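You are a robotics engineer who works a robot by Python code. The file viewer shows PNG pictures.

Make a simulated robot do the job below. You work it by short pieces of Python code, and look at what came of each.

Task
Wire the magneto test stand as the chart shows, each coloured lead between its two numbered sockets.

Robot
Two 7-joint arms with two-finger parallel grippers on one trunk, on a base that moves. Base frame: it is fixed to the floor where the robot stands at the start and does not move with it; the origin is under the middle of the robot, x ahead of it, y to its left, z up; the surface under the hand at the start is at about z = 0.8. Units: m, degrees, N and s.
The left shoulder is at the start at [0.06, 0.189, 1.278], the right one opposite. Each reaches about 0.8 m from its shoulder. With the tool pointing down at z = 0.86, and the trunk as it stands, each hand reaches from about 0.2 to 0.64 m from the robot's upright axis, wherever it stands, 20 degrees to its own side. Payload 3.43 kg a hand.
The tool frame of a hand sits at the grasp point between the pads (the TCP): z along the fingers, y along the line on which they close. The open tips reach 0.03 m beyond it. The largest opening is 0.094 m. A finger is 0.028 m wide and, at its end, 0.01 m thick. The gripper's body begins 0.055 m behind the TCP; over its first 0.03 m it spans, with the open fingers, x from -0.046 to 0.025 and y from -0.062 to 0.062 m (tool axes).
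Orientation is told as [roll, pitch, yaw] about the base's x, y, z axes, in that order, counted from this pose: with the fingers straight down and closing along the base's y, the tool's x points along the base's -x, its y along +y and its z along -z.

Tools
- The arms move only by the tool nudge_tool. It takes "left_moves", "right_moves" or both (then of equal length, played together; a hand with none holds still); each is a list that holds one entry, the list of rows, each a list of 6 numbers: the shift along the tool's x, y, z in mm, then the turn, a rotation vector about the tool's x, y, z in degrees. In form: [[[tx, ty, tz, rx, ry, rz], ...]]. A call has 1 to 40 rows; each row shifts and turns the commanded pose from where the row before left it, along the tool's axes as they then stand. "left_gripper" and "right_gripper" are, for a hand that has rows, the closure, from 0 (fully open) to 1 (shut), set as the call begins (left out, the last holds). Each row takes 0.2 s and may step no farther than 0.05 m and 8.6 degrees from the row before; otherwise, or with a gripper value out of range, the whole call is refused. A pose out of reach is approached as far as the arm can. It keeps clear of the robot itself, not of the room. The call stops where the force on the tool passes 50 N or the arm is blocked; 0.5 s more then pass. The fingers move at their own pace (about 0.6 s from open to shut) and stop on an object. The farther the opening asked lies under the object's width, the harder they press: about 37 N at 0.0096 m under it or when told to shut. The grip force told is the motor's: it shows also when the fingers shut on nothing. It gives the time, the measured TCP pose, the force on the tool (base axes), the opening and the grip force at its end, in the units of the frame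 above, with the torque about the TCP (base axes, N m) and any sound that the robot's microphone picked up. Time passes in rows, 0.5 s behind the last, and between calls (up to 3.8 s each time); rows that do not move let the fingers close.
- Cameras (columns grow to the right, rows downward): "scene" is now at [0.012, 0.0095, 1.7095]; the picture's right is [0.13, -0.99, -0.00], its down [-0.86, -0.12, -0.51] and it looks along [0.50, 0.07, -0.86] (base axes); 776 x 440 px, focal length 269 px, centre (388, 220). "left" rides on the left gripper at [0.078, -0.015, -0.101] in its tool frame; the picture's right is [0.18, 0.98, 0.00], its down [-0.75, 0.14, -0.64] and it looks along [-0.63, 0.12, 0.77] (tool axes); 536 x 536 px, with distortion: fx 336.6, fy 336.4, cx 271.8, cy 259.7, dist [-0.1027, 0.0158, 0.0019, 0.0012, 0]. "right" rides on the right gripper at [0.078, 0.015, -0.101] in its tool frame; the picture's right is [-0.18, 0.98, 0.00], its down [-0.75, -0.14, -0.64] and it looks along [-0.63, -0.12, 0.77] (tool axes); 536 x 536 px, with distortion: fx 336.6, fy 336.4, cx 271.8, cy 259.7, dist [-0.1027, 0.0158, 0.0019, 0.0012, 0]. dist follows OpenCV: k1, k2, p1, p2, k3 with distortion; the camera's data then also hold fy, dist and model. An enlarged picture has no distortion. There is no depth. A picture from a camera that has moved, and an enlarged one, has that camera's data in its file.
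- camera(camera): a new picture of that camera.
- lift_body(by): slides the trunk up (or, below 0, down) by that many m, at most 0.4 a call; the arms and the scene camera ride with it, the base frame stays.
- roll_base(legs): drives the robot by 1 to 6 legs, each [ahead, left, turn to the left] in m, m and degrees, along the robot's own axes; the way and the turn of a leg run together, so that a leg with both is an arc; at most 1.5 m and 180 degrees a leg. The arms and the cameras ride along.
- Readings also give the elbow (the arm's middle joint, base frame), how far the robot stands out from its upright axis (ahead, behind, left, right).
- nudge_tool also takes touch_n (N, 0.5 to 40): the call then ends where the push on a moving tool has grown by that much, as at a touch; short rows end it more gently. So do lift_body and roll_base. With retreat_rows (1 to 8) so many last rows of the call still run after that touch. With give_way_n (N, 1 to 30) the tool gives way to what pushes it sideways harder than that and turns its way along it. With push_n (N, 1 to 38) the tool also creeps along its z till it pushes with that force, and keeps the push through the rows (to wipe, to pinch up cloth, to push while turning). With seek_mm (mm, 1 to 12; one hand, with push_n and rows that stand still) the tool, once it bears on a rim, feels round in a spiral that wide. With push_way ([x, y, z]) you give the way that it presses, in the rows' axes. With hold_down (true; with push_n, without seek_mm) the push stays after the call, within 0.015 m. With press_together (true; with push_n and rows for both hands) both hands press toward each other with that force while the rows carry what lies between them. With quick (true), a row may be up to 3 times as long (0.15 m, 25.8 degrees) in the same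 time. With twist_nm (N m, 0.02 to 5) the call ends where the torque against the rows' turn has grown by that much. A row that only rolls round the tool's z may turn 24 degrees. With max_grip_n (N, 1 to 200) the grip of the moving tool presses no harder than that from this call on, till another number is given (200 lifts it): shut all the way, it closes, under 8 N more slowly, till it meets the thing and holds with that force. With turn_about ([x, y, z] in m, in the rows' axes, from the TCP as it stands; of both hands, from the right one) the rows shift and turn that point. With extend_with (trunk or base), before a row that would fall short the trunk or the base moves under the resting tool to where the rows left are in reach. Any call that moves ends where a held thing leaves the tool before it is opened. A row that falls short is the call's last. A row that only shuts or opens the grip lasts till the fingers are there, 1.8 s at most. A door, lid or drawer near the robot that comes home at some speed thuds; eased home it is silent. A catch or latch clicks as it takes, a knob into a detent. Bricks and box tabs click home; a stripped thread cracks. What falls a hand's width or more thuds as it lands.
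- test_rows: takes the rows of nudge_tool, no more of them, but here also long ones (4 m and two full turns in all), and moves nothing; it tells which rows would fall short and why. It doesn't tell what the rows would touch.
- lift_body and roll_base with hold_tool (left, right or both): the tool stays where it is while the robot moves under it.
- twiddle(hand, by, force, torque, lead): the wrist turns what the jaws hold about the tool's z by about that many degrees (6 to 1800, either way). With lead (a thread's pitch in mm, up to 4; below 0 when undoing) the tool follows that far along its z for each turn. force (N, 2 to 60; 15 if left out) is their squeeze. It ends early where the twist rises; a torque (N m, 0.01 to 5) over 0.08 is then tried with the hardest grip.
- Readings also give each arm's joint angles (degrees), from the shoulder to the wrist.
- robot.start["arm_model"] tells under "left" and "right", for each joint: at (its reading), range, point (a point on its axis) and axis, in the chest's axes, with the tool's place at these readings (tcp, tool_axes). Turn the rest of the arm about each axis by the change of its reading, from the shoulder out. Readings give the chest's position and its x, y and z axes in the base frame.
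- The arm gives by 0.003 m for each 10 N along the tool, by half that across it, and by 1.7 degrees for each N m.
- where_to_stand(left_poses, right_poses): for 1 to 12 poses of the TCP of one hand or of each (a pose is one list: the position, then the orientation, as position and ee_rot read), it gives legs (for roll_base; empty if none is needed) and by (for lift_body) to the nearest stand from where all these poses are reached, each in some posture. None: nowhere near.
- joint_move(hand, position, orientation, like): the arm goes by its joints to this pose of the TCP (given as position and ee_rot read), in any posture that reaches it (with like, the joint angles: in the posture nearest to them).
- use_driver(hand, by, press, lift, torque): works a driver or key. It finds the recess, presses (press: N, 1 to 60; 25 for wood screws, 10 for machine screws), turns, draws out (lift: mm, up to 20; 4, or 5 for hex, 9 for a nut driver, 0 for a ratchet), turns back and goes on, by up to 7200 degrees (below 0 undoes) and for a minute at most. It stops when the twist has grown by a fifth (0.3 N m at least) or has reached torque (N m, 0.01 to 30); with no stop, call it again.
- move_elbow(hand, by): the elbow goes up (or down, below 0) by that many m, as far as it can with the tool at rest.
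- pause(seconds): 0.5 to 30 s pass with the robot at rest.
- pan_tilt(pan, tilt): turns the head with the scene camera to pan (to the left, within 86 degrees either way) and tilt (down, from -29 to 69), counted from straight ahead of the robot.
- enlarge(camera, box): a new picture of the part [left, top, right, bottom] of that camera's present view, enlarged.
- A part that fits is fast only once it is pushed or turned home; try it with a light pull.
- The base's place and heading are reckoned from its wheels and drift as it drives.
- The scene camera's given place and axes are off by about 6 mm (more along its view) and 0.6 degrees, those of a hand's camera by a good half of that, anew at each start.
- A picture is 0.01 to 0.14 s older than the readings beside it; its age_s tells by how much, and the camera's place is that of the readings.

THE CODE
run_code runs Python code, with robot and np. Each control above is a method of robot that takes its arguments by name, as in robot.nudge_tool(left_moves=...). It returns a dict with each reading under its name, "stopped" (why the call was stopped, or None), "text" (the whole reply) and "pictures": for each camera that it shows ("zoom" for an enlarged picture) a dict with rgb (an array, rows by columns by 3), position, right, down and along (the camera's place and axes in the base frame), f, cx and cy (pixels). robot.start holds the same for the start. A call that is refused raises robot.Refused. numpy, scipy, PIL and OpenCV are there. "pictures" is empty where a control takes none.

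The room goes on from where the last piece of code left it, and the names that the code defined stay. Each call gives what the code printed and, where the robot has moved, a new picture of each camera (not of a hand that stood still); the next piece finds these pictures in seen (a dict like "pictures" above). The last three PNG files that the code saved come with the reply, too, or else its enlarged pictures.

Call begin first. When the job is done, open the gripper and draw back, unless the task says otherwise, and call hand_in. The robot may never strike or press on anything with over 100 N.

Request:
begin()

```text
The code runs in /workdir/runs/start0.
time_s: 0.0
left_position: [0.4931, 0.1707, 1.09]
left_ee_rot: [0.0, 0.1, 0.0]
left_ft_force: [-0.1, -0.3, -0.4]
left_ft_torque: [0.01, 0.0, 0.0]
left_width: 0.0941
left_gripper_force: 0.1
left_joint angles: [-2.4, 35.5, 13.6, 92.2, 0.0, 38.7, 2.4]
left_elbow: [0.2959, 0.1802, 1.488]
right_position: [0.3187, -0.1441, 1.1549]
right_ee_rot: [0.0, 0.1, 0.1]
right_ft_force: [-0.4, 0.2, 0.6]
right_ft_torque: [0.01, -0.01, 0.05]
right_width: 0.094
right_gripper_force: 0.2
right_joint angles: [-9.9, 2.3, 17.2, 129.4, 0.0, 31.1, 9.9]
right_elbow: [0.1506, -0.1717, 1.5757]
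trunk travel left (down, up): [-0.85, 0.14]
robot x, y, heading: [0.0028, -0.0033, -0.3]
stands out: [0.539, 0.23, 0.257, 0.265]
chest position: [0.0027, 0.0007, 1.2769]
chest axes: [[1.0, 0.0, -0.0015], [0.0, 1.0, -0.0001], [0.0015, 0.0001, 1.0]]
head pan, tilt: [7.7, 59.5]
at 0 s; pictures: scene, right, left
```

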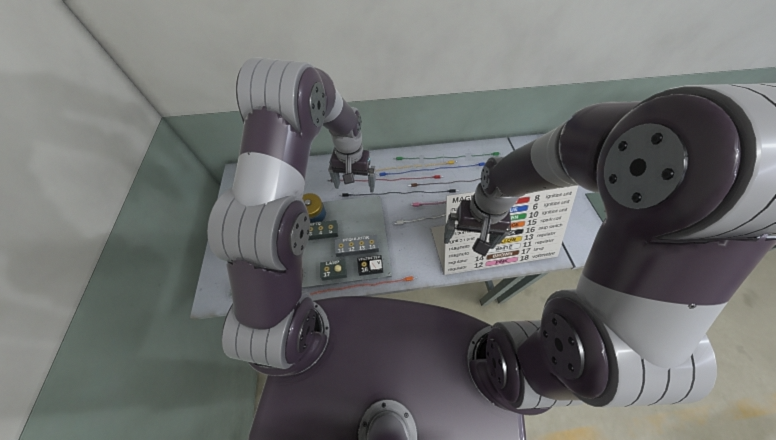

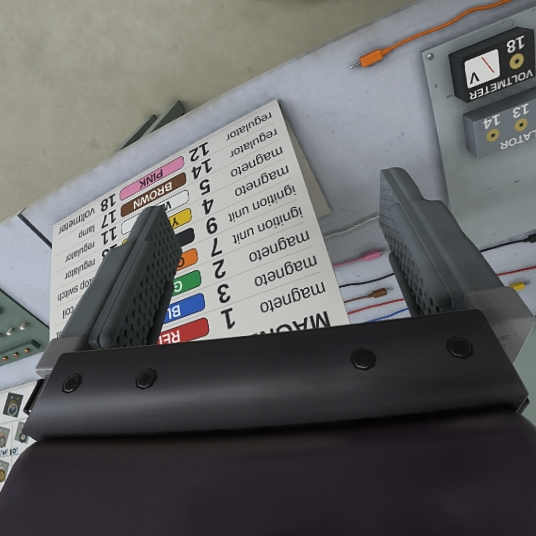

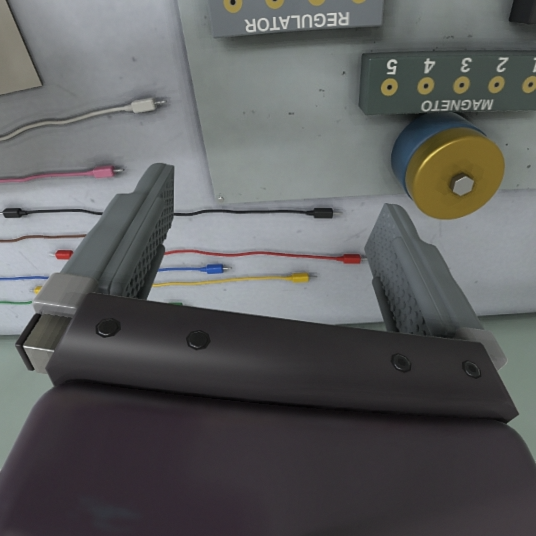

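```python
print(robot.start.keys())
print(robot.start['arm_model'])
for k,v in robot.start['pictures'].items():
    print(k,{a:b for a,b in v.items() if a!='rgb'})
r=robot.enlarge(camera='scene',box=[180,110,620,330])
r=robot.enlarge(camera='scene',box=[430,180,590,290])
```

```text
dict_keys(['stopped', 'text', 'time_s', 'left_position', 'left_ee_rot', 'left_ft_force', 'left_ft_torque', 'left_width', 'left_gripper_force', 'left_joint angles', 'left_elbow', 'right_position', 'right_ee_rot', 'right_ft_force', 'right_ft_torque', 'right_width', 'right_gripper_force', 'right_joint angles', 'right_elbow', 'trunk travel left (down, up)', 'robot x, y, heading', 'stands out', 'chest position', 'chest axes', 'head pan, tilt', 'pictures', 'arm_model'])
{'left': {'at': [-2.4, 35.53, 13.56, 92.2, -0.01, 38.67, 2.4], 'range': [[-129.0, 129.0], [-18.0, 155.0], [-26.0, 95.0], [2.0, 147.0], [-164.0, 164.0], [-115.0, 55.0], [-172.0, 172.0]], 'point': [[0.0582, 0.1888, -0.0995], [0.0581, 0.1888, 0.0005], [0.1501, 0.1849, 0.1298], [0.2925, 0.1789, 0.2078], [0.3737, 0.1755, 0.162], [0.4888, 0.1707, 0.0187], [0.489, 0.1707, -0.0513]], 'axis': [[-0.0015, -0.0001, 1.0], [0.0418, 0.9991, 0.0001], [0.0418, 0.9991, 0.0001], [0.0418, 0.9991, 0.0001], [-0.6259, 0.0261, 0.7795], [0.0419, 0.9991, 0.0002], [-0.002, -0.0001, 1.0]], 'slides': [False, False, False, False, False, False, False], 'tcp': [0.4892, 0.1708, -0.1863], 'tool_axes': [[-1.0, 0.0, -0.002], [0.0, 1.0, 0.0001], [0.002, 0.0001, -1.0]]}, 'right': {'at': [-9.92, 2.27, 17.19, 129.41, -0.01, 31.1, 9.92], 'range': [[-129.0, 129.0], [-18.0, 155.0], [-26.0, 95.0], [2.0, 147.0], [-164.0, 164.0], [-115.0, 55.0], [-172.0, 172.0]], 'point': [[0.0582, -0.1889, -0.0995], [0.0581, -0.1889, 0.0005], [0.064, -0.1878, 0.1591], [0.1481, -0.1731, 0.2974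], [0.2215, -0.1603, 0.2413], [0.3154, -0.1439, 0.084], [0.3156, -0.1439, 0.014]], 'axis': [[0.0015, 0.0001, -1.0], [-0.1722, 0.9851, -0.0002], [-0.1722, 0.9851, -0.0002], [-0.1722, 0.9851, -0.0002], [0.5105, 0.0891, -0.8553], [-0.1724, 0.985, -0.0003], [0.0019, 0.0, -1.0]], 'slides': [False, False, False, False, False, False, False], 'tcp': [0.3158, -0.1439, -0.121], 'tool_axes': [[-1.0, -0.0001, -0.0019], [-0.0001, 1.0, 0.0], [0.0019, 0.0, -1.0]]}}
scene {'position': array([0.012 , 0.0095, 1.7095]), 'right': array([ 1.335e-01, -9.910e-01, -1.000e-04]), 'down': array([-0.8551, -0.1151, -0.5055]), 'along': array([ 0.501 ,  0.0676, -0.8628]), 'f': 269.1, 'cx': 388.0, 'cy': 220.0, 'age_s': 0.101}
right {'position': array([ 0.2427, -0.1291,  1.2555]), 'right': array([1.835e-01, 9.830e-01, 1.000e-04]), 'down': array([ 0.7537, -0.1407,  0.642 ]), 'along': array([ 0.6311, -0.1177, -0.7668]), 'f': 336.6, 'cx': 271.8, 'cy': 259.7, 'fy': 336.4, 'dist': array([-0.1027,  0.0158,  0.0019,  0.0012,  0.    ]), 'model': 'radial', 'age_s': 0.131}
left {'position': array([0.4151, 0.156 , 1.1898]), 'right': array([-1.829e-01,  9.831e-01, -1.000e-04]), 'down': array([0.7546, 0.1405, 0.6409]), 'along': array([ 0.6302,  0.1172, -0.7675]), 'f': 336.6, 'cx': 271.8, 'cy': 259.7, 'fy': 336.4, 'dist': array([-0.1027,  0.0158,  0.0019,  0.0012,  0.    ]), 'model': 'radial', 'age_s': 0.096}
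at 0 s; pictures: 002_zoom.png, 003_zoom.png
```

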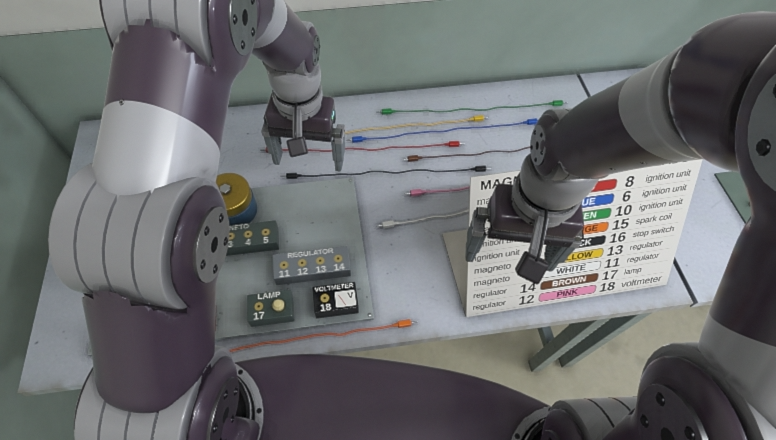

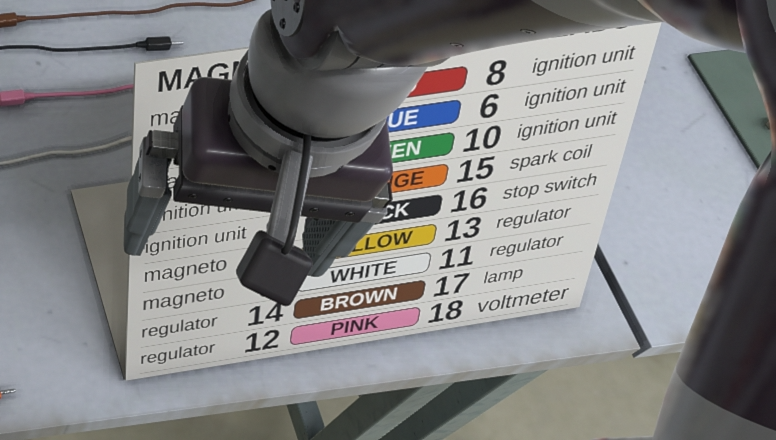

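```python
import cv2, math
from scipy.spatial.transform import Rotation as Rot
from PIL import Image
R0=np.diag([-1.,1.,-1.])
S={'r':robot.start}
def rpy2R(e): return Rot.from_euler('xyz',e,degrees=True).as_matrix()@R0
def R2rpy(R): return Rot.from_matrix(R@R0.T).as_euler('xyz',degrees=True)
def upd(r):
    if 'left_position' in r: S['r']=r
    return r
def pose(h):
    r=S['r']; return np.array(r[h+'_position'],float), rpy2R(r[h+'_ee_rot'])
def mkrows(p0,R0_,p1,R1,step=0.04,ang=7.0,n=None):
    p0=np.array(p0,float);p1=np.array(p1,float)
    rv=Rot.from_matrix(R0_.T@R1).as_rotvec()
    if n is None: n=max(1,int(math.ceil(max(np.linalg.norm(p1-p0)/step,np.degrees(np.linalg.norm(rv))/ang))))
    rows=[];R=R0_.copy()
    for i in range(n):
        d=R.T@(p1-p0)/n
        rows.append([float(x) for x in list(d*1000)+list(np.degrees(rv)/n)])
        R=R@Rot.from_rotvec(rv/n).as_matrix()
    return rows
def brief(r,h=None):
    hs=[h] if h else ['left','right']
    for h in hs:
        print(h,r[h+'_position'],r[h+'_ee_rot'],'F',r[h+'_ft_force'],'T',r[h+'_ft_torque'],'w',r[h+'_width'],'gf',r[h+'_gripper_force'],'J',r[h+'_joint angles'])
    print('  t',r['time_s'],'stopped',r['stopped'],[l for l in r['text'].split('\n') if 'sound' in l.lower() or 'short' in l.lower() or 'heard' in l.lower()])
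def goto(h,p=None,R=None,grip=None,step=0.04,ang=7.0,hold=0,show=True,**kw):
    p0,Rc=pose(h)
    if p is None:p=p0
    if R is None:R=Rc
    R=np.array(R,float)
    if R.shape==(3,): R=rpy2R(R)
    rows=mkrows(p0,Rc,p,R,step,ang)+[[0]*6]*hold
    while rows:
        a={h+'_moves':[rows[:40]]}; rows=rows[40:]
        if grip is not None:a[h+'_gripper']=grip
        r=upd(robot.nudge_tool(**a,**kw))
        if r['stopped']:break
    if show: brief(r,h)
    return r
r=goto('right',[0.25,-0.45,1.2],[0,0,0])
print(r['text'])
r=goto('left',[0.30,0.50,1.2],[0,0,0])
r=upd(robot.pan_tilt(pan=0,tilt=60))
```

```text
right [0.2486, -0.4482, 1.2026] [0.0, 0.1, 0.1] F [-0.2, 0.2, -0.3] T [-0.03, -0.04, 0.0] w 0.094 gf 0.0 J [54.0, 7.0, 11.7, 116.2, -0.1, 45.1, -53.9]
  t 2.9 stopped None []
time_s: 2.9
left_position: [0.4919, 0.1682, 1.0894]
left_ee_rot: [0.0, 0.1, 0.0]
left_ft_force: [-0.2, 0.4, 0.3]
left_ft_torque: [0.0, 0.01, -0.03]
left_width: 0.0941
left_gripper_force: 0.0
left_joint angles: [-2.4, 35.6, 13.5, 92.1, 0.0, 38.8, 2.4]
left_elbow: [0.2959, 0.1802, 1.488]
right_position: [0.2486, -0.4482, 1.2026]
right_ee_rot: [0.0, 0.1, 0.1]
right_ft_force: [-0.2, 0.2, -0.3]
right_ft_torque: [-0.03, -0.04, 0.0]
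right_width: 0.094
right_gripper_force: 0.0
right_joint angles: [54.0, 7.0, 11.7, 116.2, -0.1, 45.1, -53.9]
right_elbow: [0.1218, -0.2716, 1.5745]
right joints allow a turn about the tool's z of: [220.0, -110.0]
trunk travel left (down, up): [-0.85, 0.14]
robot x, y, heading: [0.0028, -0.0033, -0.3]
stands out: [0.539, 0.23, 0.256, 0.51]
chest position: [0.0008, -0.0009, 1.2769]
chest axes: [[1.0, 0.0, -0.0012], [0.0, 1.0, 0.0006], [0.0012, -0.0006, 1.0]]
head pan, tilt: [7.7, 59.5]
left [0.3021, 0.5038, 1.2009] [0.0, 0.1, 0.0] F [0.3, -0.3, -0.3] T [0.02, 0.01, -0.03] w 0.0941 gf 0.0 J [52.4, 19.7, 10.1, 98.5, 0.0, 51.7, -52.4]
  t 5.7 stopped None []
at 7 s; pictures: scene, right, left
```

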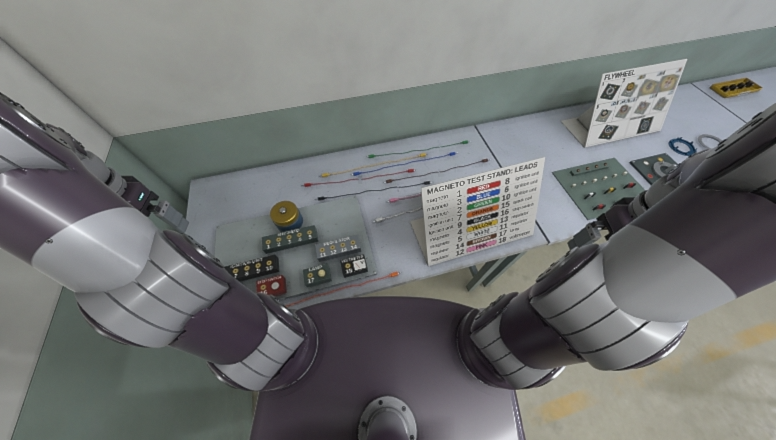

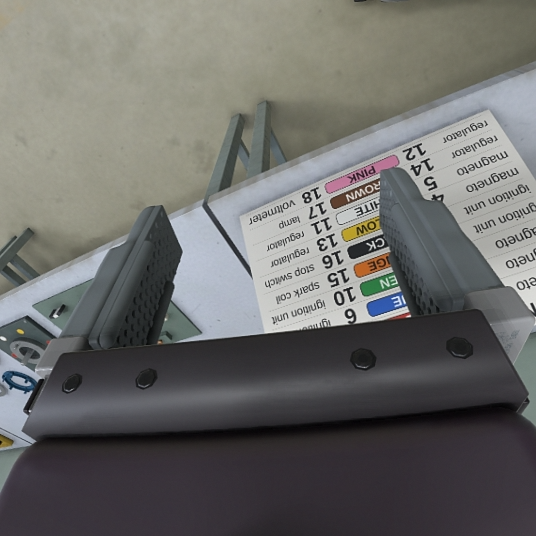

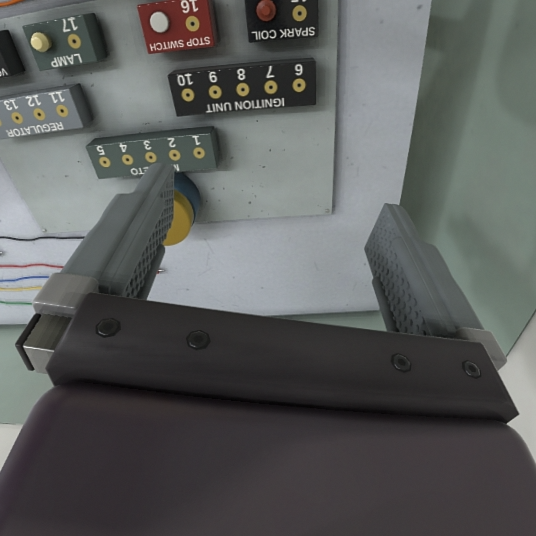

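```python
z1=robot.enlarge(camera='scene',box=[405,150,565,275])['pictures']['zoom']
z2=robot.enlarge(camera='scene',box=[200,185,420,320])['pictures']['zoom']
z3=robot.enlarge(camera='scene',box=[290,125,510,240])['pictures']['zoom']
for z in (z1,z2,z3): print({a:b for a,b in z.items() if a!='rgb'},z['rgb'].shape)
print({a:b for a,b in seen['scene'].items() if a!='rgb'})
sc0=seen['scene']; L0=seen['left']; Rr0=seen['right']
```

```text
{'position': array([1.070e-02, 3.000e-04, 1.709e+00]), 'right': array([-9.e-04, -1.e+00,  2.e-04]), 'down': array([-8.662e-01,  7.000e-04, -4.997e-01]), 'along': array([ 4.997e-01, -6.000e-04, -8.662e-01]), 'f': 947.1, 'cx': 46.6, 'cy': 246.4, 'age_s': 0.123} (440, 776, 3)
{'position': array([1.070e-02, 3.000e-04, 1.709e+00]), 'right': array([-9.e-04, -1.e+00,  2.e-04]), 'down': array([-8.662e-01,  7.000e-04, -4.997e-01]), 'along': array([ 4.997e-01, -6.000e-04, -8.662e-01]), 'f': 877.0, 'cx': 642.2, 'cy': 114.1, 'age_s': 0.123} (440, 776, 3)
{'position': array([1.070e-02, 3.000e-04, 1.709e+00]), 'right': array([-9.e-04, -1.e+00,  2.e-04]), 'down': array([-8.662e-01,  7.000e-04, -4.997e-01]), 'along': array([ 4.997e-01, -6.000e-04, -8.662e-01]), 'f': 949.1, 'cx': 345.7, 'cy': 352.3, 'age_s': 0.123} (440, 776, 3)
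{'position': array([1.070e-02, 3.000e-04, 1.709e+00]), 'right': array([-9.e-04, -1.e+00,  2.e-04]), 'down': array([-8.662e-01,  7.000e-04, -4.997e-01]), 'along': array([ 4.997e-01, -6.000e-04, -8.662e-01]), 'f': 269.1, 'cx': 388.0, 'cy': 220.0, 'age_s': 0.123}
at 7 s; pictures: 008_zoom.png, 009_zoom.png, 010_zoom.png
```

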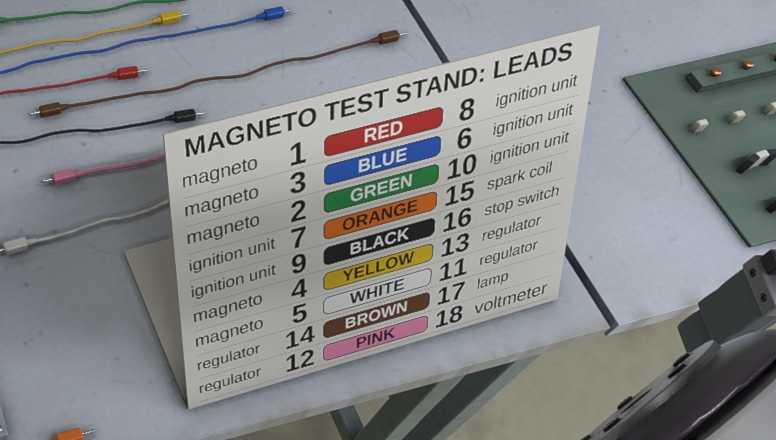

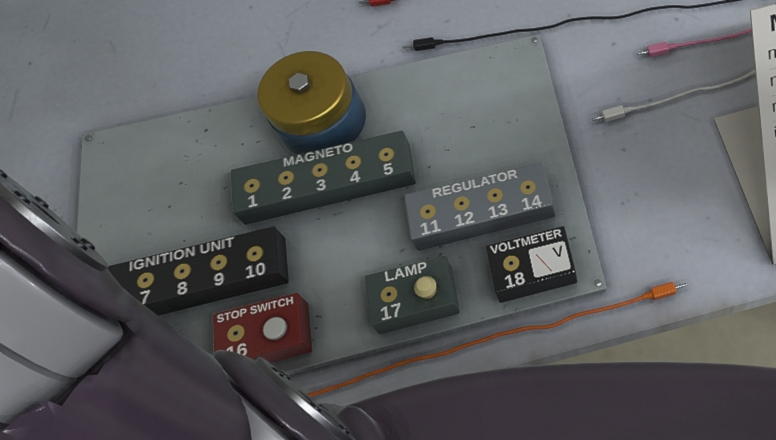

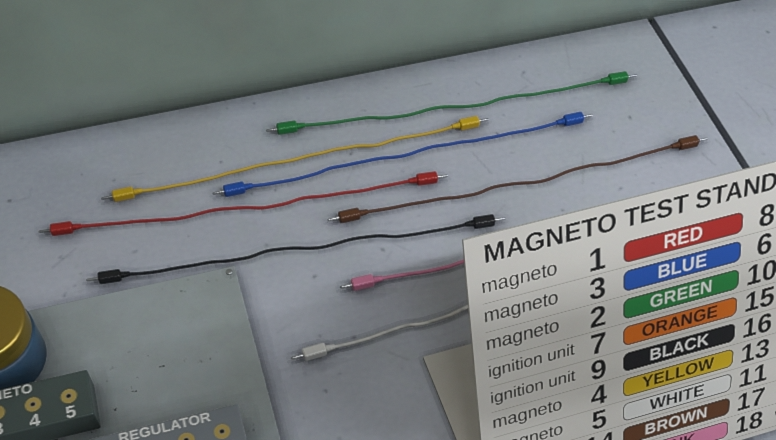

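```python
def camM(c): return np.array([c['right'],c['down'],c['along']],float)
def Kof(c): return np.array([[c['f'],0,c['cx']],[0,c.get('fy',c['f']),c['cy']],[0,0,1.]])
def proj(c,P):
    P=np.atleast_2d(np.array(P,float)); q=(P-c['position'])@camM(c).T
    x=q[:,0]/q[:,2];y=q[:,1]/q[:,2]
    if 'dist' in c and c['dist'] is not None:
        k1,k2,p1,p2,k3=c['dist']; r2=x*x+y*y; s=1+k1*r2+k2*r2*r2+k3*r2**3
        x,y=x*s+2*p1*x*y+p2*(r2+2*x*x), y*s+p1*(r2+2*y*y)+2*p2*x*y
    uv=np.stack([c['f']*x+c['cx'],c.get('fy',c['f'])*y+c['cy']],1)
    uv[q[:,2]<=0]=-1e4
    return uv
def ray(c,uv):
    uv=np.array(uv,float)
    if 'dist' in c and c['dist'] is not None:
        x,y=cv2.undistortPoints(uv.reshape(1,1,2),Kof(c),np.array(c['dist'],float)).ravel()
    else: x,y=(uv[0]-c['cx'])/c['f'],(uv[1]-c['cy'])/c['f']
    d=camM(c).T@np.array([x,y,1.]); return d/np.linalg.norm(d)
def onz(c,uv,z):
    d=ray(c,uv); o=np.array(c['position']); return o+d*(z-o[2])/d[2]
def tri(obs):
    A=np.zeros((3,3));b=np.zeros(3)
    for c,uv in obs:
        d=ray(c,uv);M=np.eye(3)-np.outer(d,d);A+=M;b+=M@c['position']
    P=np.linalg.solve(A,b)
    return P,[float(np.linalg.norm(np.cross(P-c['position'],ray(c,uv)))) for c,uv in obs]
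def ortho(c,x0,x1,y0,y1,z,res=0.001,grid=0.1):
    xs=np.arange(x1,x0,-res);ys=np.arange(y1,y0,-res)
    X,Y=np.meshgrid(xs,ys,indexing='ij')
    uv=proj(c,np.stack([X.ravel(),Y.ravel(),np.full(X.size,z)],1)).astype(np.float32)
    im=cv2.remap(np.ascontiguousarray(c['rgb']),uv[:,0].reshape(X.shape),uv[:,1].reshape(X.shape),cv2.INTER_CUBIC)
    if grid:
        for gx in np.arange(math.ceil(x0/grid)*grid,x1,grid):
            i=int(round((x1-gx)/res)); cv2.line(im,(0,i),(12,i),(255,255,0),1);cv2.putText(im,'%.2f'%gx,(14,i+4),0,0.4,(255,255,0),1)
            for gy in np.arange(math.ceil(y0/grid)*grid,y1,grid):
                j=int(round((y1-gy)/res)); cv2.drawMarker(im,(j,i),(255,255,0),cv2.MARKER_CROSS,5,1)
        for gy in np.arange(math.ceil(y0/grid)*grid,y1,grid):
            j=int(round((y1-gy)/res)); cv2.line(im,(j,0),(j,12),(255,255,0),1);cv2.putText(im,'%.2f'%gy,(j-14,26),0,0.4,(255,255,0),1)
    return im
def save(im,name): Image.fromarray(np.ascontiguousarray(im)).save(name)
save(ortho(sc0,0.0,1.0,-0.7,0.9,0.8,0.00125),'top.png')
LS=robot.start['pictures']['left']
print('sock5',tri([(LS,(389,87)),(L0,(105,163))]),tri([(LS,(389,87)),(z2,(386,155))]),tri([(L0,(105,163)),(z2,(386,155))]))
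print('screw',tri([(LS,(220,197)),(L0,(44,230)),(z2,(535,41))]))
print('black plug',tri([(LS,(323,213)),(z2,(424,44))]))
```

```text
sock5 (array([0.46431629, 0.28070386, 0.84082779]), [0.0008103991200249521, 0.0008103991200249557]) (array([0.46770955, 0.2888915 , 0.82363185]), [0.0015247460599985636, 0.0015247460599985673]) (array([0.45849758, 0.28333519, 0.84634663]), [0.001894909806727229, 0.001894909806727159])
screw (array([0.6353422 , 0.13142796, 0.80923138]), [0.0021194556098821137, 0.0008003813249260622, 0.0016035428791372314])
black plug (array([0.66541613, 0.28327916, 0.75829253]), [0.0024364643361222023, 0.0024364643361222352])
at 7 s; pictures: top.png
```

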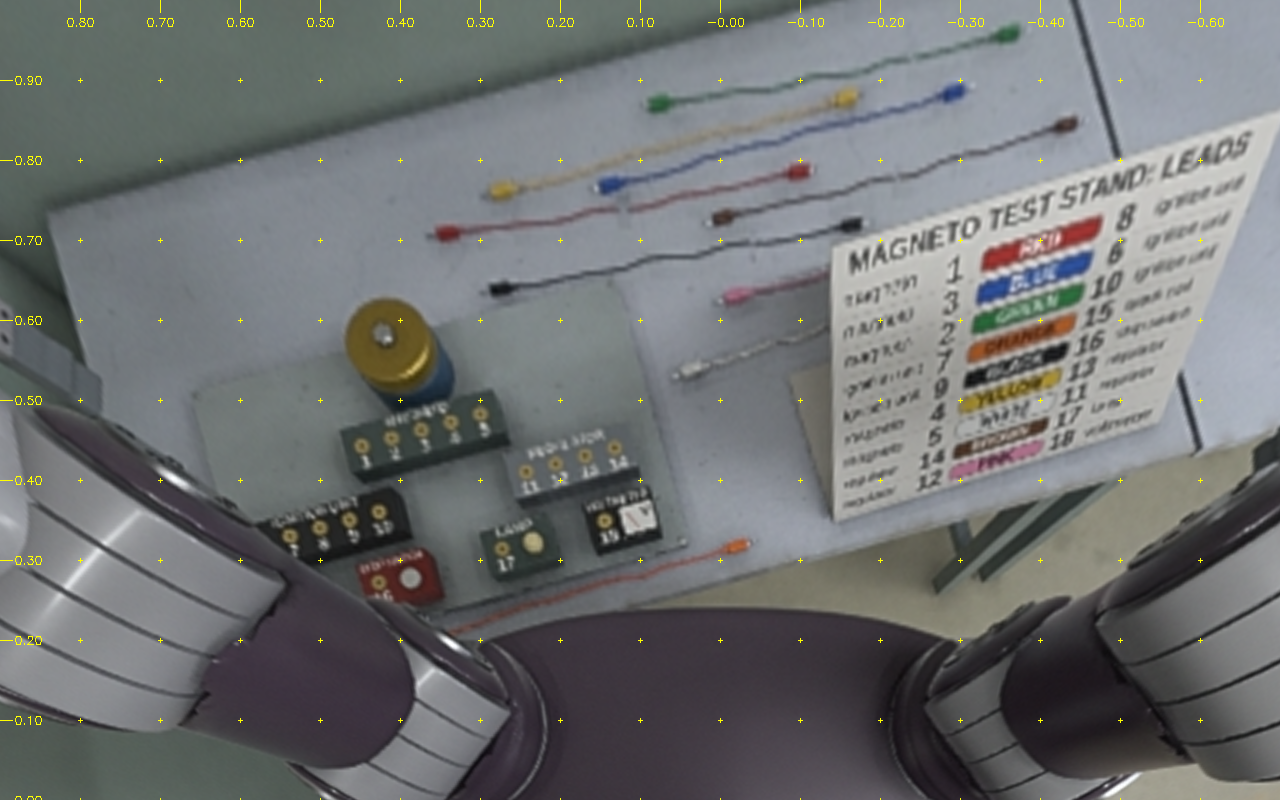

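```python
r=goto('right',[0.55,-0.38,1.25],[0,0,10])
r=goto('left',[0.28,0.25,1.0],[0,0,14])
```

```text
right [0.3997, -0.4146, 1.2231] [0.0, -0.1, 4.8] F [0.6, -0.5, -0.3] T [0.0, 0.02, 0.05] w 0.094 gf 0.0 J [33.8, 21.3, 7.1, 96.4, 0.2, 55.2, -38.8]
  t 9.0 stopped None ['right hand out of reach, approached as far as the arm can: row 5 (row 5: joint 6 at its end (1 is at the shoulder); short by 0.04 m and 1.0 degrees)']
left [0.2805, 0.2513, 0.9972] [0.0, 0.0, 13.7] F [-0.9, 0.4, 0.5] T [0.01, -0.01, 0.0] w 0.0941 gf 0.0 J [16.0, 23.5, 38.6, 123.8, 0.4, -5.9, -2.6]
  t 11.9 stopped None []
at 12 s; pictures: scene, right, left
```

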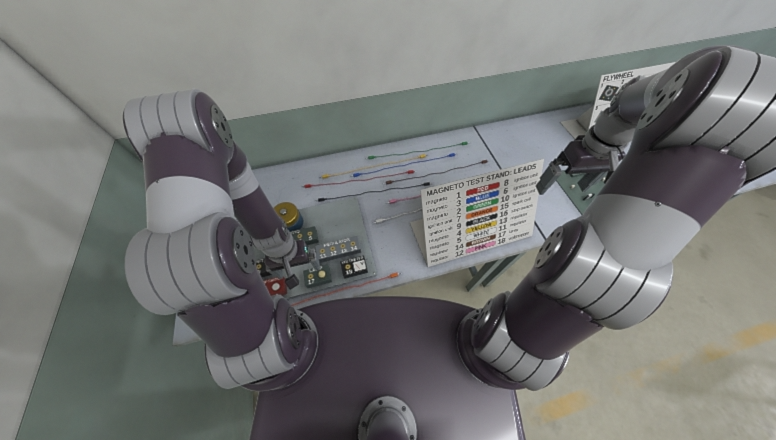

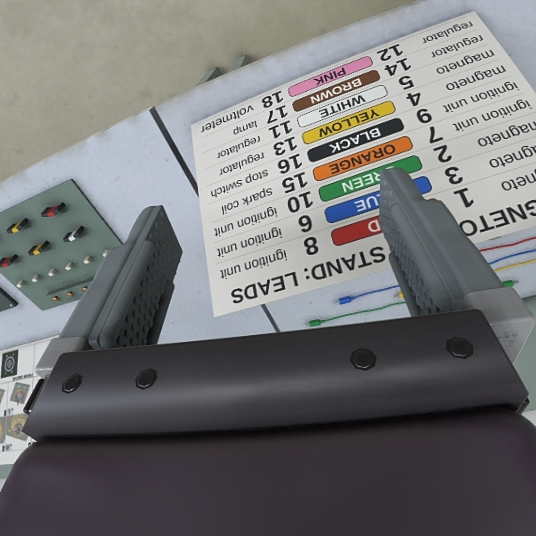

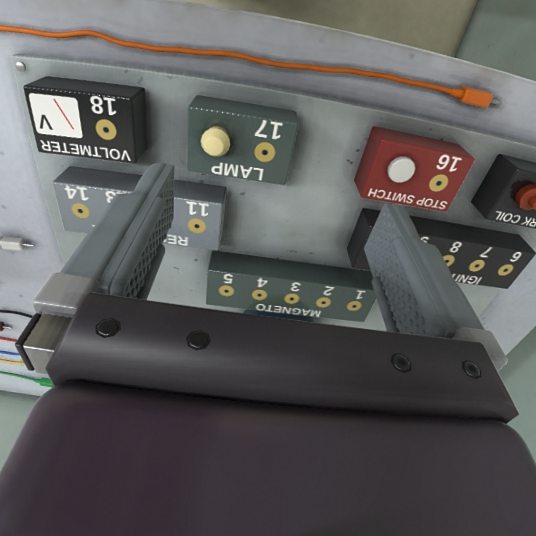

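```python
L1=seen['left'];Rr1=seen['right']
AM=robot.start['arm_model']
def fk_chest(h,q,pts=False):
    m=AM[h];R=np.eye(3);t=np.zeros(3);P=[];A=[]
    for i in range(7):
        ax=np.array(m['axis'][i]);ax=ax/np.linalg.norm(ax);pt=np.array(m['point'][i])
        P.append(R@pt+t);A.append(R@ax)
        th=math.radians(q[i]-m['at'][i]);Kx=np.array([[0,-ax[2],ax[1]],[ax[2],0,-ax[0]],[-ax[1],ax[0],0]])
        Ri=np.eye(3)+math.sin(th)*Kx+(1-math.cos(th))*Kx@Kx
        t=R@(pt-Ri@pt)+t;R=R@Ri
    p=R@np.array(m['tcp'])+t;Rt=R@np.array(m['tool_axes']).T
    return (p,Rt,np.array(P),np.array(A)) if pts else (p,Rt)
def chest():
    r=S['r'];return np.array(r['chest position']),np.array(r['chest axes']).T
for h in('left','right'):
    p,Rt=fk_chest(h,S['r'][h+'_joint angles']);c,C=chest();print(c+C@p,R2rpy(C@Rt),pose(h)[0])
print('chart TR',tri([(Rr1,(213,317)),(z1,(600,26))]))
print('chart BR',tri([(Rr1,(190,123)),(z1,(558,298)),(Rr0,(239,216))]))
print('chart BL',tri([(Rr1,(474,12)),(z1,(188,408)),(Rr0,(489,110))]))
a=robot.enlarge(camera='left',box=[430,55,520,145])['pictures']['zoom']
b=robot.enlarge(camera='left',box=[180,80,320,220])['pictures']['zoom']
print({k:v for k,v in a.items() if k!='rgb'})
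```

```text
[0.27727329 0.25124873 0.99752737] [ 6.78324021e-02 -6.37749207e-03  1.38054427e+01] [0.2805 0.2513 0.9972]
[ 0.39678955 -0.41432811  1.22265434] [ 0.22394211 -0.02831942  4.88115263] [ 0.3986 -0.4155  1.2217]
chart TR (array([ 0.61425298, -0.50341249,  1.06488245]), [0.0012250850284403192, 0.0012250850284401483])
chart BR (array([ 0.46804576, -0.54504581,  0.80815798]), [0.0013570250324019075, 0.0013559902223200552, 0.001731831569557203])
chart BL (array([ 0.352276  , -0.14126833,  0.80259229]), [0.003712801461747539, 0.0062211576040542, 0.0028613859893509043])
{'position': array([0.209 , 0.2189, 1.0977]), 'right': array([-0.4127,  0.9109,  0.0012]), 'down': array([0.6978, 0.3153, 0.6432]), 'along': array([ 0.5855,  0.2663, -0.7658]), 'f': 1638.5, 'cx': -797.6, 'cy': 1111.3, 'age_s': 0.12}
at 12 s; pictures: 014_zoom.png, 015_zoom.png
```

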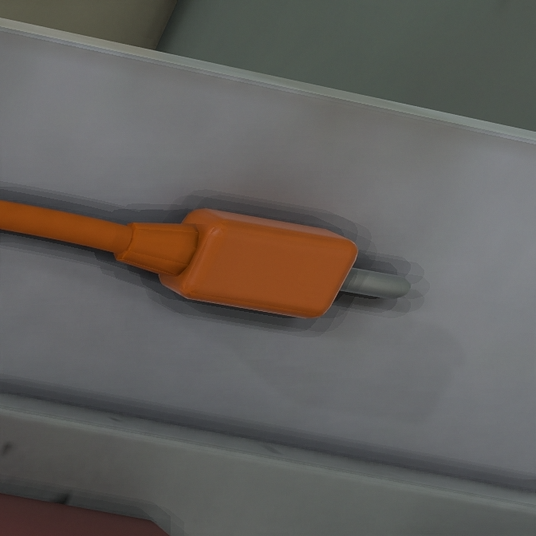

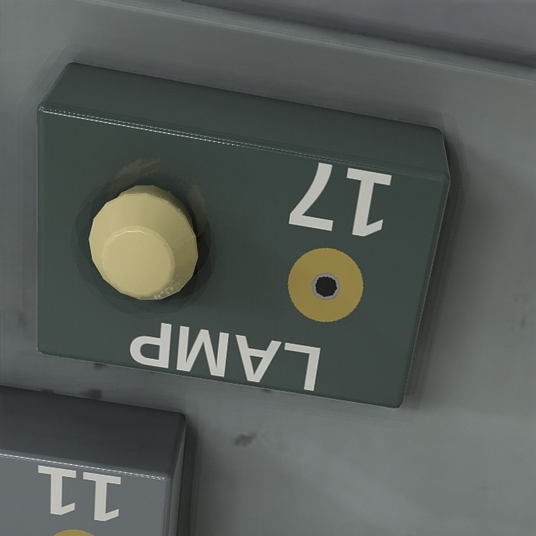

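```python
def Rzx(z,x):
    z=np.array(z,float);z/=np.linalg.norm(z);x=np.array(x,float);x=x-z*(x@z);x/=np.linalg.norm(x)
    return np.stack([x,np.cross(z,x),z],1)
from scipy.optimize import least_squares
def ik_chest(h,p,R,q0,margin=3,wreg=1e-4):
    lo=np.array(AM[h]['range'])[:,0]+margin;hi=np.array(AM[h]['range'])[:,1]-margin
    q0=np.clip(np.array(q0,float),lo+1e-3,hi-1e-3)
    def f(q):
        pp,RR=fk_chest(h,q)
        return np.r_[pp-p,0.2*Rot.from_matrix(RR@R.T).as_rotvec(),wreg*np.radians(q-q0)]
    def J(q):
        pp,RR,P,A=fk_chest(h,q,True)
        return np.vstack([np.cross(A,pp-P).T,0.2*A.T,wreg*np.eye(7)])*math.pi/180
    s=least_squares(f,q0,jac=J,bounds=(lo,hi),xtol=1e-6,ftol=1e-6,max_nfev=60)
    return s.x,float(np.linalg.norm(s.fun[:6]))
def ik(h,p,R,q0=None,ch=None,**k):
    c,C=ch if ch is not None else chest()
    if q0 is None:q0=S['r'][h+'_joint angles']
    return ik_chest(h,C.T@(np.array(p)-c),C.T@R,q0,**k)
np.set_printoptions(precision=4,suppress=True,linewidth=160)
r=goto('left',[0.40,0.22,1.15],[0,0,0])
Rv=Rzx([0.35,-0.9,-0.1],[-0.9,-0.3,-0.5])
print(ik('left',[0.42,0.0,1.25],Rv))
print(robot.test_rows(left_moves=[mkrows(*pose('left'),[0.42,0.0,1.25],Rv)])['text'])
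```

```text
left [0.3998, 0.2201, 1.1518] [0.2, -0.3, 0.7] F [-0.2, 0.2, -0.1] T [-0.02, -0.02, 0.02] w 0.0941 gf 0.1 J [5.4, 14.0, 17.1, 112.8, -0.3, 35.6, -4.5]
  t 14.0 stopped None []
(array([ -8.1656, -15.    ,  57.4326, 102.7289, 110.0985,  52.    , -84.9026]), 0.06215314338549623)
left hand would fall short: row 10, 11, 12, 13 (row 10: joint 6 at its end (1 is at the shoulder); short by 0.019 m and 7.0 degrees; another posture of the arm reaches the last pose; with extend_with the robot looks for a place from which the rows are in reach)
at 14 s; pictures: scene, left
```

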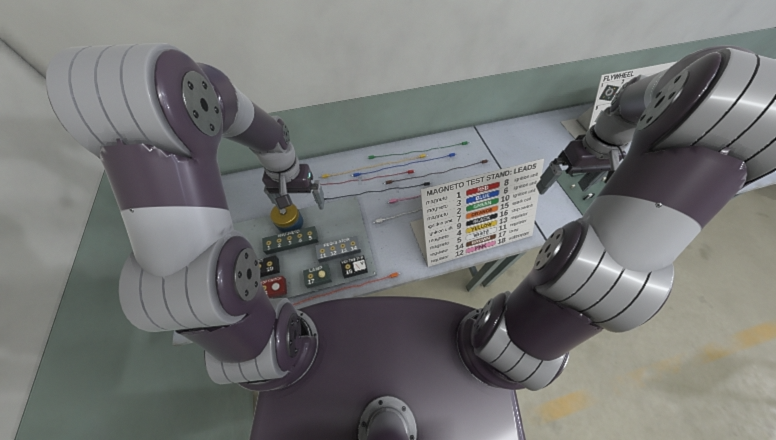

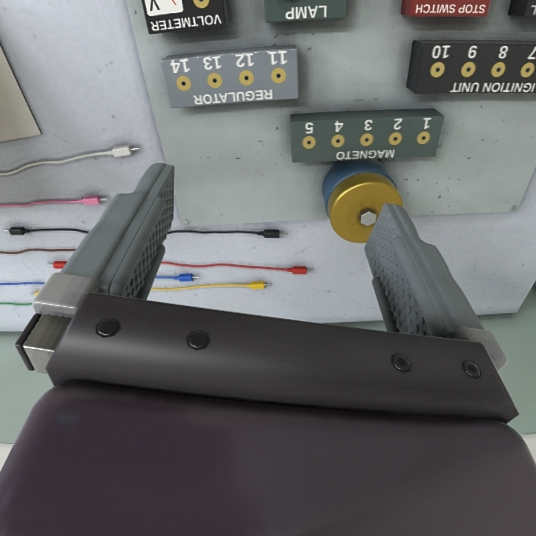

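```python
L2=seen['left']
r=goto('right',[0.35,-0.25,1.2],[0,0,60])
th=math.radians(55)
Rv=Rzx([0.2*math.sin(th),math.sin(th),-math.cos(th)],[0,0,-1])
pv=[0.36,0.08,1.12]
print(ik('right',pv,Rv))
print(robot.test_rows(right_moves=[mkrows(*pose('right'),pv,Rv)])['text'])
```

```text
right [0.3499, -0.2466, 1.1984] [-0.3, 0.2, 59.9] F [0.2, 0.0, -0.3] T [-0.02, 0.01, 0.01] w 0.094 gf 0.2 J [11.0, 1.3, 17.1, 119.7, -0.6, 41.6, -70.4]
  t 16.3 stopped None []
(array([ -21.4226,   -1.1975,   67.2224,   92.557 ,  106.6993,   46.3707, -154.88  ]), 3.6975708314636777e-07)
every row is in reach
at 16 s; pictures: scene, right
```

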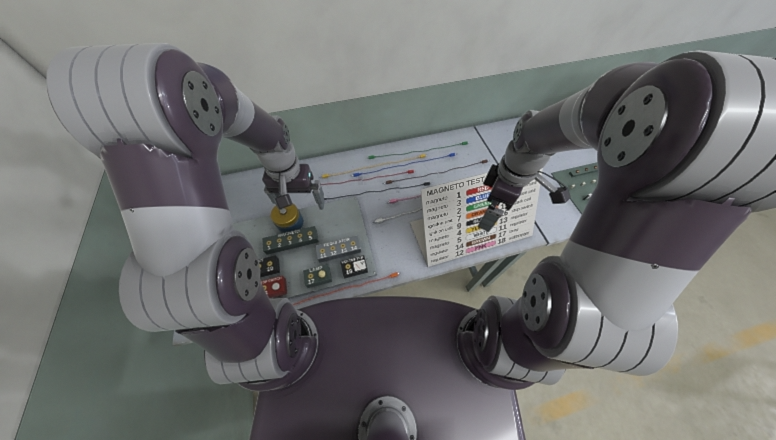

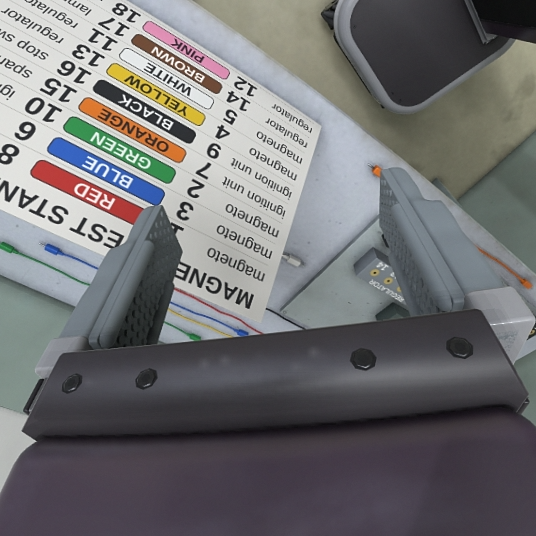

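```python
Rr2=seen['right']
r=goto('right',pv,Rv)
r=goto('left',[0.39,0.22,1.09],[0,0,-11],grip=1.0,hold=3)
c=robot.camera(camera='right')['pictures']['right']
p,R=pose('left');uv=proj(c,p)[0];print(uv)
u,v=uv
za=robot.enlarge(camera='right',box=[int(u-70),int(v-70),int(u+70),int(v+70)])['pictures']['zoom']
```

```text
right [0.3579, 0.0767, 1.1212] [0.0, -55.4, 78.5] F [0.7, -0.1, 0.5] T [0.01, -0.05, 0.03] w 0.094 gf 0.0 J [-20.6, 0.2, 61.6, 98.2, 107.3, 47.1, -156.8]
  t 18.6 stopped None []
left [0.3855, 0.2182, 1.0911] [-0.4, 0.2, -11.0] F [0.6, -0.6, -0.3] T [0.02, 0.01, 0.0] w 0.0 gf 27.8 J [5.3, 18.1, 22.6, 113.7, 0.7, 25.8, -16.9]
  t 20.3 stopped None []
[288.1066 198.621 ]
at 20 s; pictures: scene, right, left, 025_zoom.png
```

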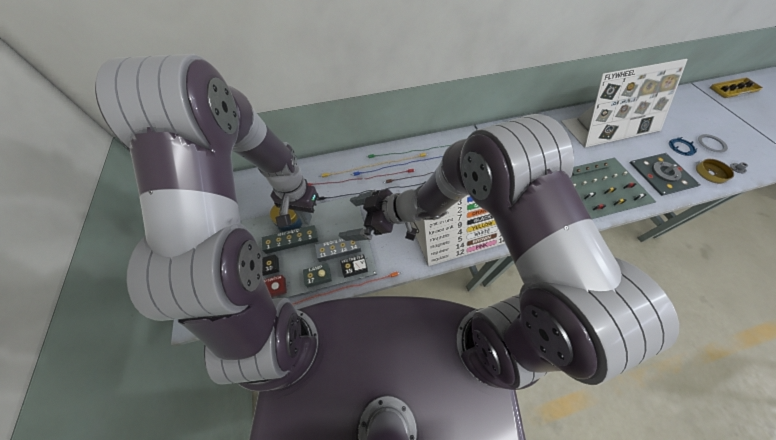

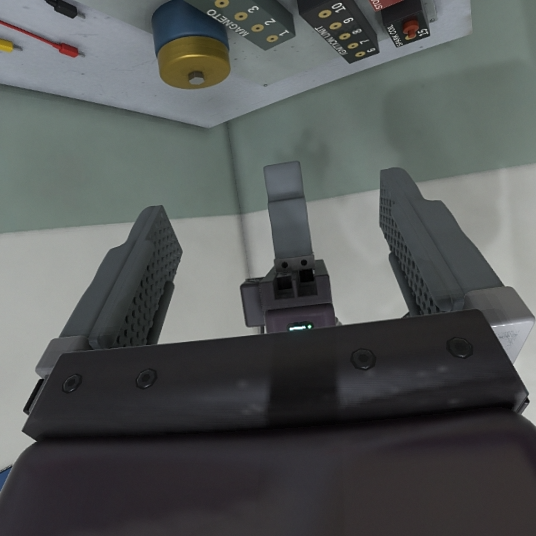

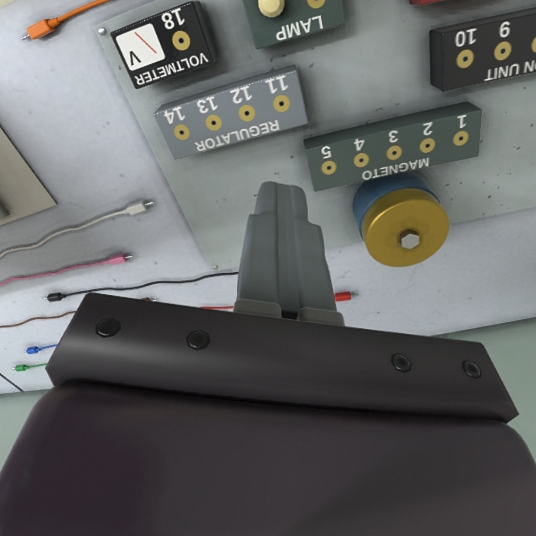

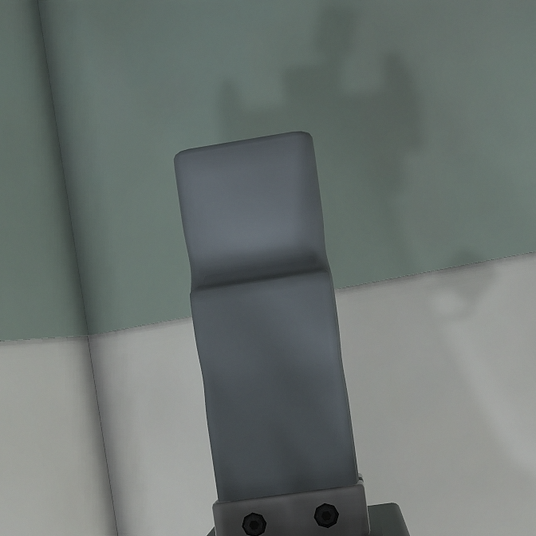

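```python
L3=seen['left']
def onplane(c,uv,p,n):
    d=ray(c,uv);o=np.array(c['position']);return o+d*((p-o)@n)/(d@n)
p,R=pose('left')
for uv in[(174,153),(312,130),(192,292),(330,270),(213,503),(363,485)]:
    print(uv,R.T@(onplane(za,uv,p-0.008*R[:,1],R[:,1])-p)*1000)
r=goto('left',[0.39,0.22,1.07],[0,0,-101],hold=1)
c=robot.camera(camera='right')['pictures']['right']
p,R=pose('left');u,v=proj(c,p)[0]
zb=robot.enlarge(camera='right',box=[int(u-80),int(v-60),int(u+80),int(v+100)])['pictures']['zoom']
```

```text
(174, 153) [-14.8749  -8.      26.9151]
(312, 130) [13.6464 -8.     26.6633]
(192, 292) [-15.4752  -8.      -1.5512]
(330, 270) [13.3248 -8.     -1.6108]
(213, 503) [-17.7407  -8.     -45.7513]
(363, 485) [ 13.9136  -8.     -46.3681]
left [0.3929, 0.2207, 1.0685] [0.1, 0.0, -100.8] F [-0.8, -0.1, 0.1] T [-0.02, 0.01, -0.01] w 0.0 gf 28.4 J [5.4, 21.2, 24.8, 111.3, 0.1, 22.6, -106.2]
  t 23.4 stopped None []
at 23 s; pictures: scene, left, 029_zoom.png
```

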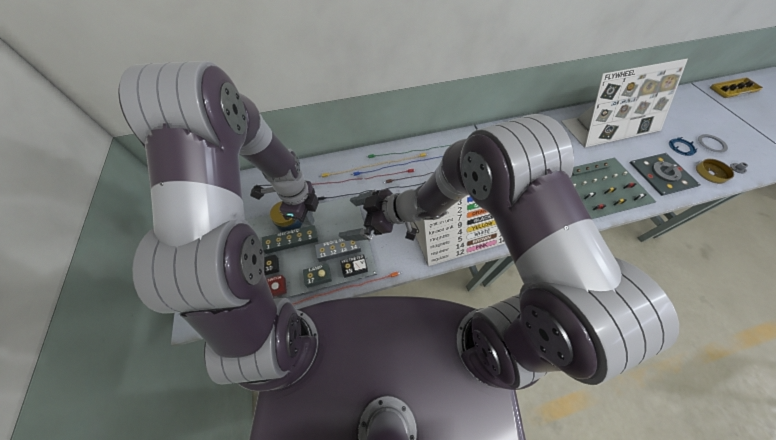

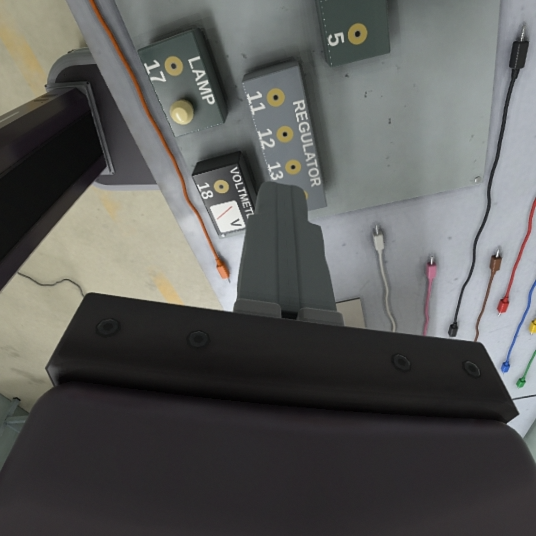

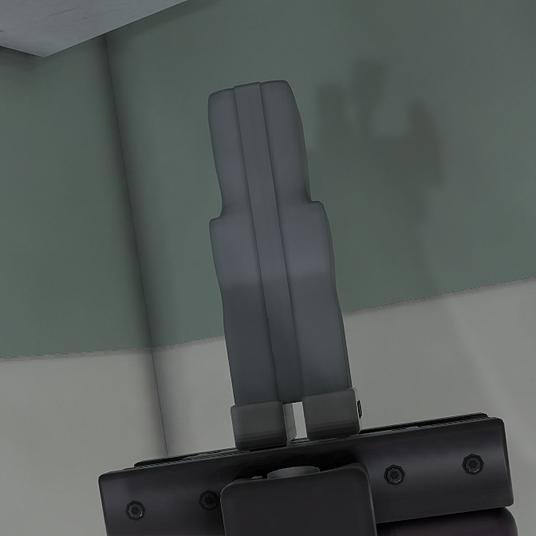

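```python
L4=seen['left']
r=goto('right',[0.33,-0.22,1.2],[0,0,60])
r=goto('right',[0.08,-0.42,1.0],[0,0,90]) if False else None
r=goto('right',[0.10,-0.50,1.2],[0,0,60])
r=goto('left',[0.40,0.25,1.07],[0,0,0],grip=0)
Rv=Rzx([0,0.25,-1],[0,-1,0])
print(robot.test_rows(right_moves=[mkrows(*pose('right'),[0.05,-0.5,1.0],Rv)])['text'])
```

```text
right [0.3296, -0.2212, 1.1984] [0.3, -0.1, 60.0] F [0.5, 0.9, 0.2] T [0.0, 0.0, 0.0] w 0.094 gf 0.0 J [6.8, -1.5, 14.3, 125.5, 0.3, 41.9, -67.2]
  t 25.7 stopped None []
right [0.1041, -0.4999, 1.2033] [-0.3, -0.3, 60.7] F [0.5, 0.3, 0.3] T [0.01, -0.02, 0.0] w 0.094 gf 0.0 J [82.4, 5.0, 13.5, 116.3, 0.6, 45.3, -143.3]
  t 28.3 stopped None []
left [0.4011, 0.2504, 1.0726] [0.3, 0.1, 0.0] F [0.5, -0.3, 0.9] T [-0.01, -0.02, -0.03] w 0.0943 gf 0.0 J [10.1, 22.2, 24.5, 108.2, -0.4, 25.1, -9.8]
  t 32.4 stopped None []
right hand would fall short: row 6 (row 6: joint 7 at its end (1 is at the shoulder); short by 0.024 m and 5.0 degrees; no clear posture reaches the last pose from here; it does with the base 0.1 m ahead and 0.0 to the left; it does with the tool turned by [0.0, -15.0, -4.0] degrees about the base axes; with extend_with the robot looks for a place from which the rows are in reach)
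at 32 s; pictures: scene, right, left
```

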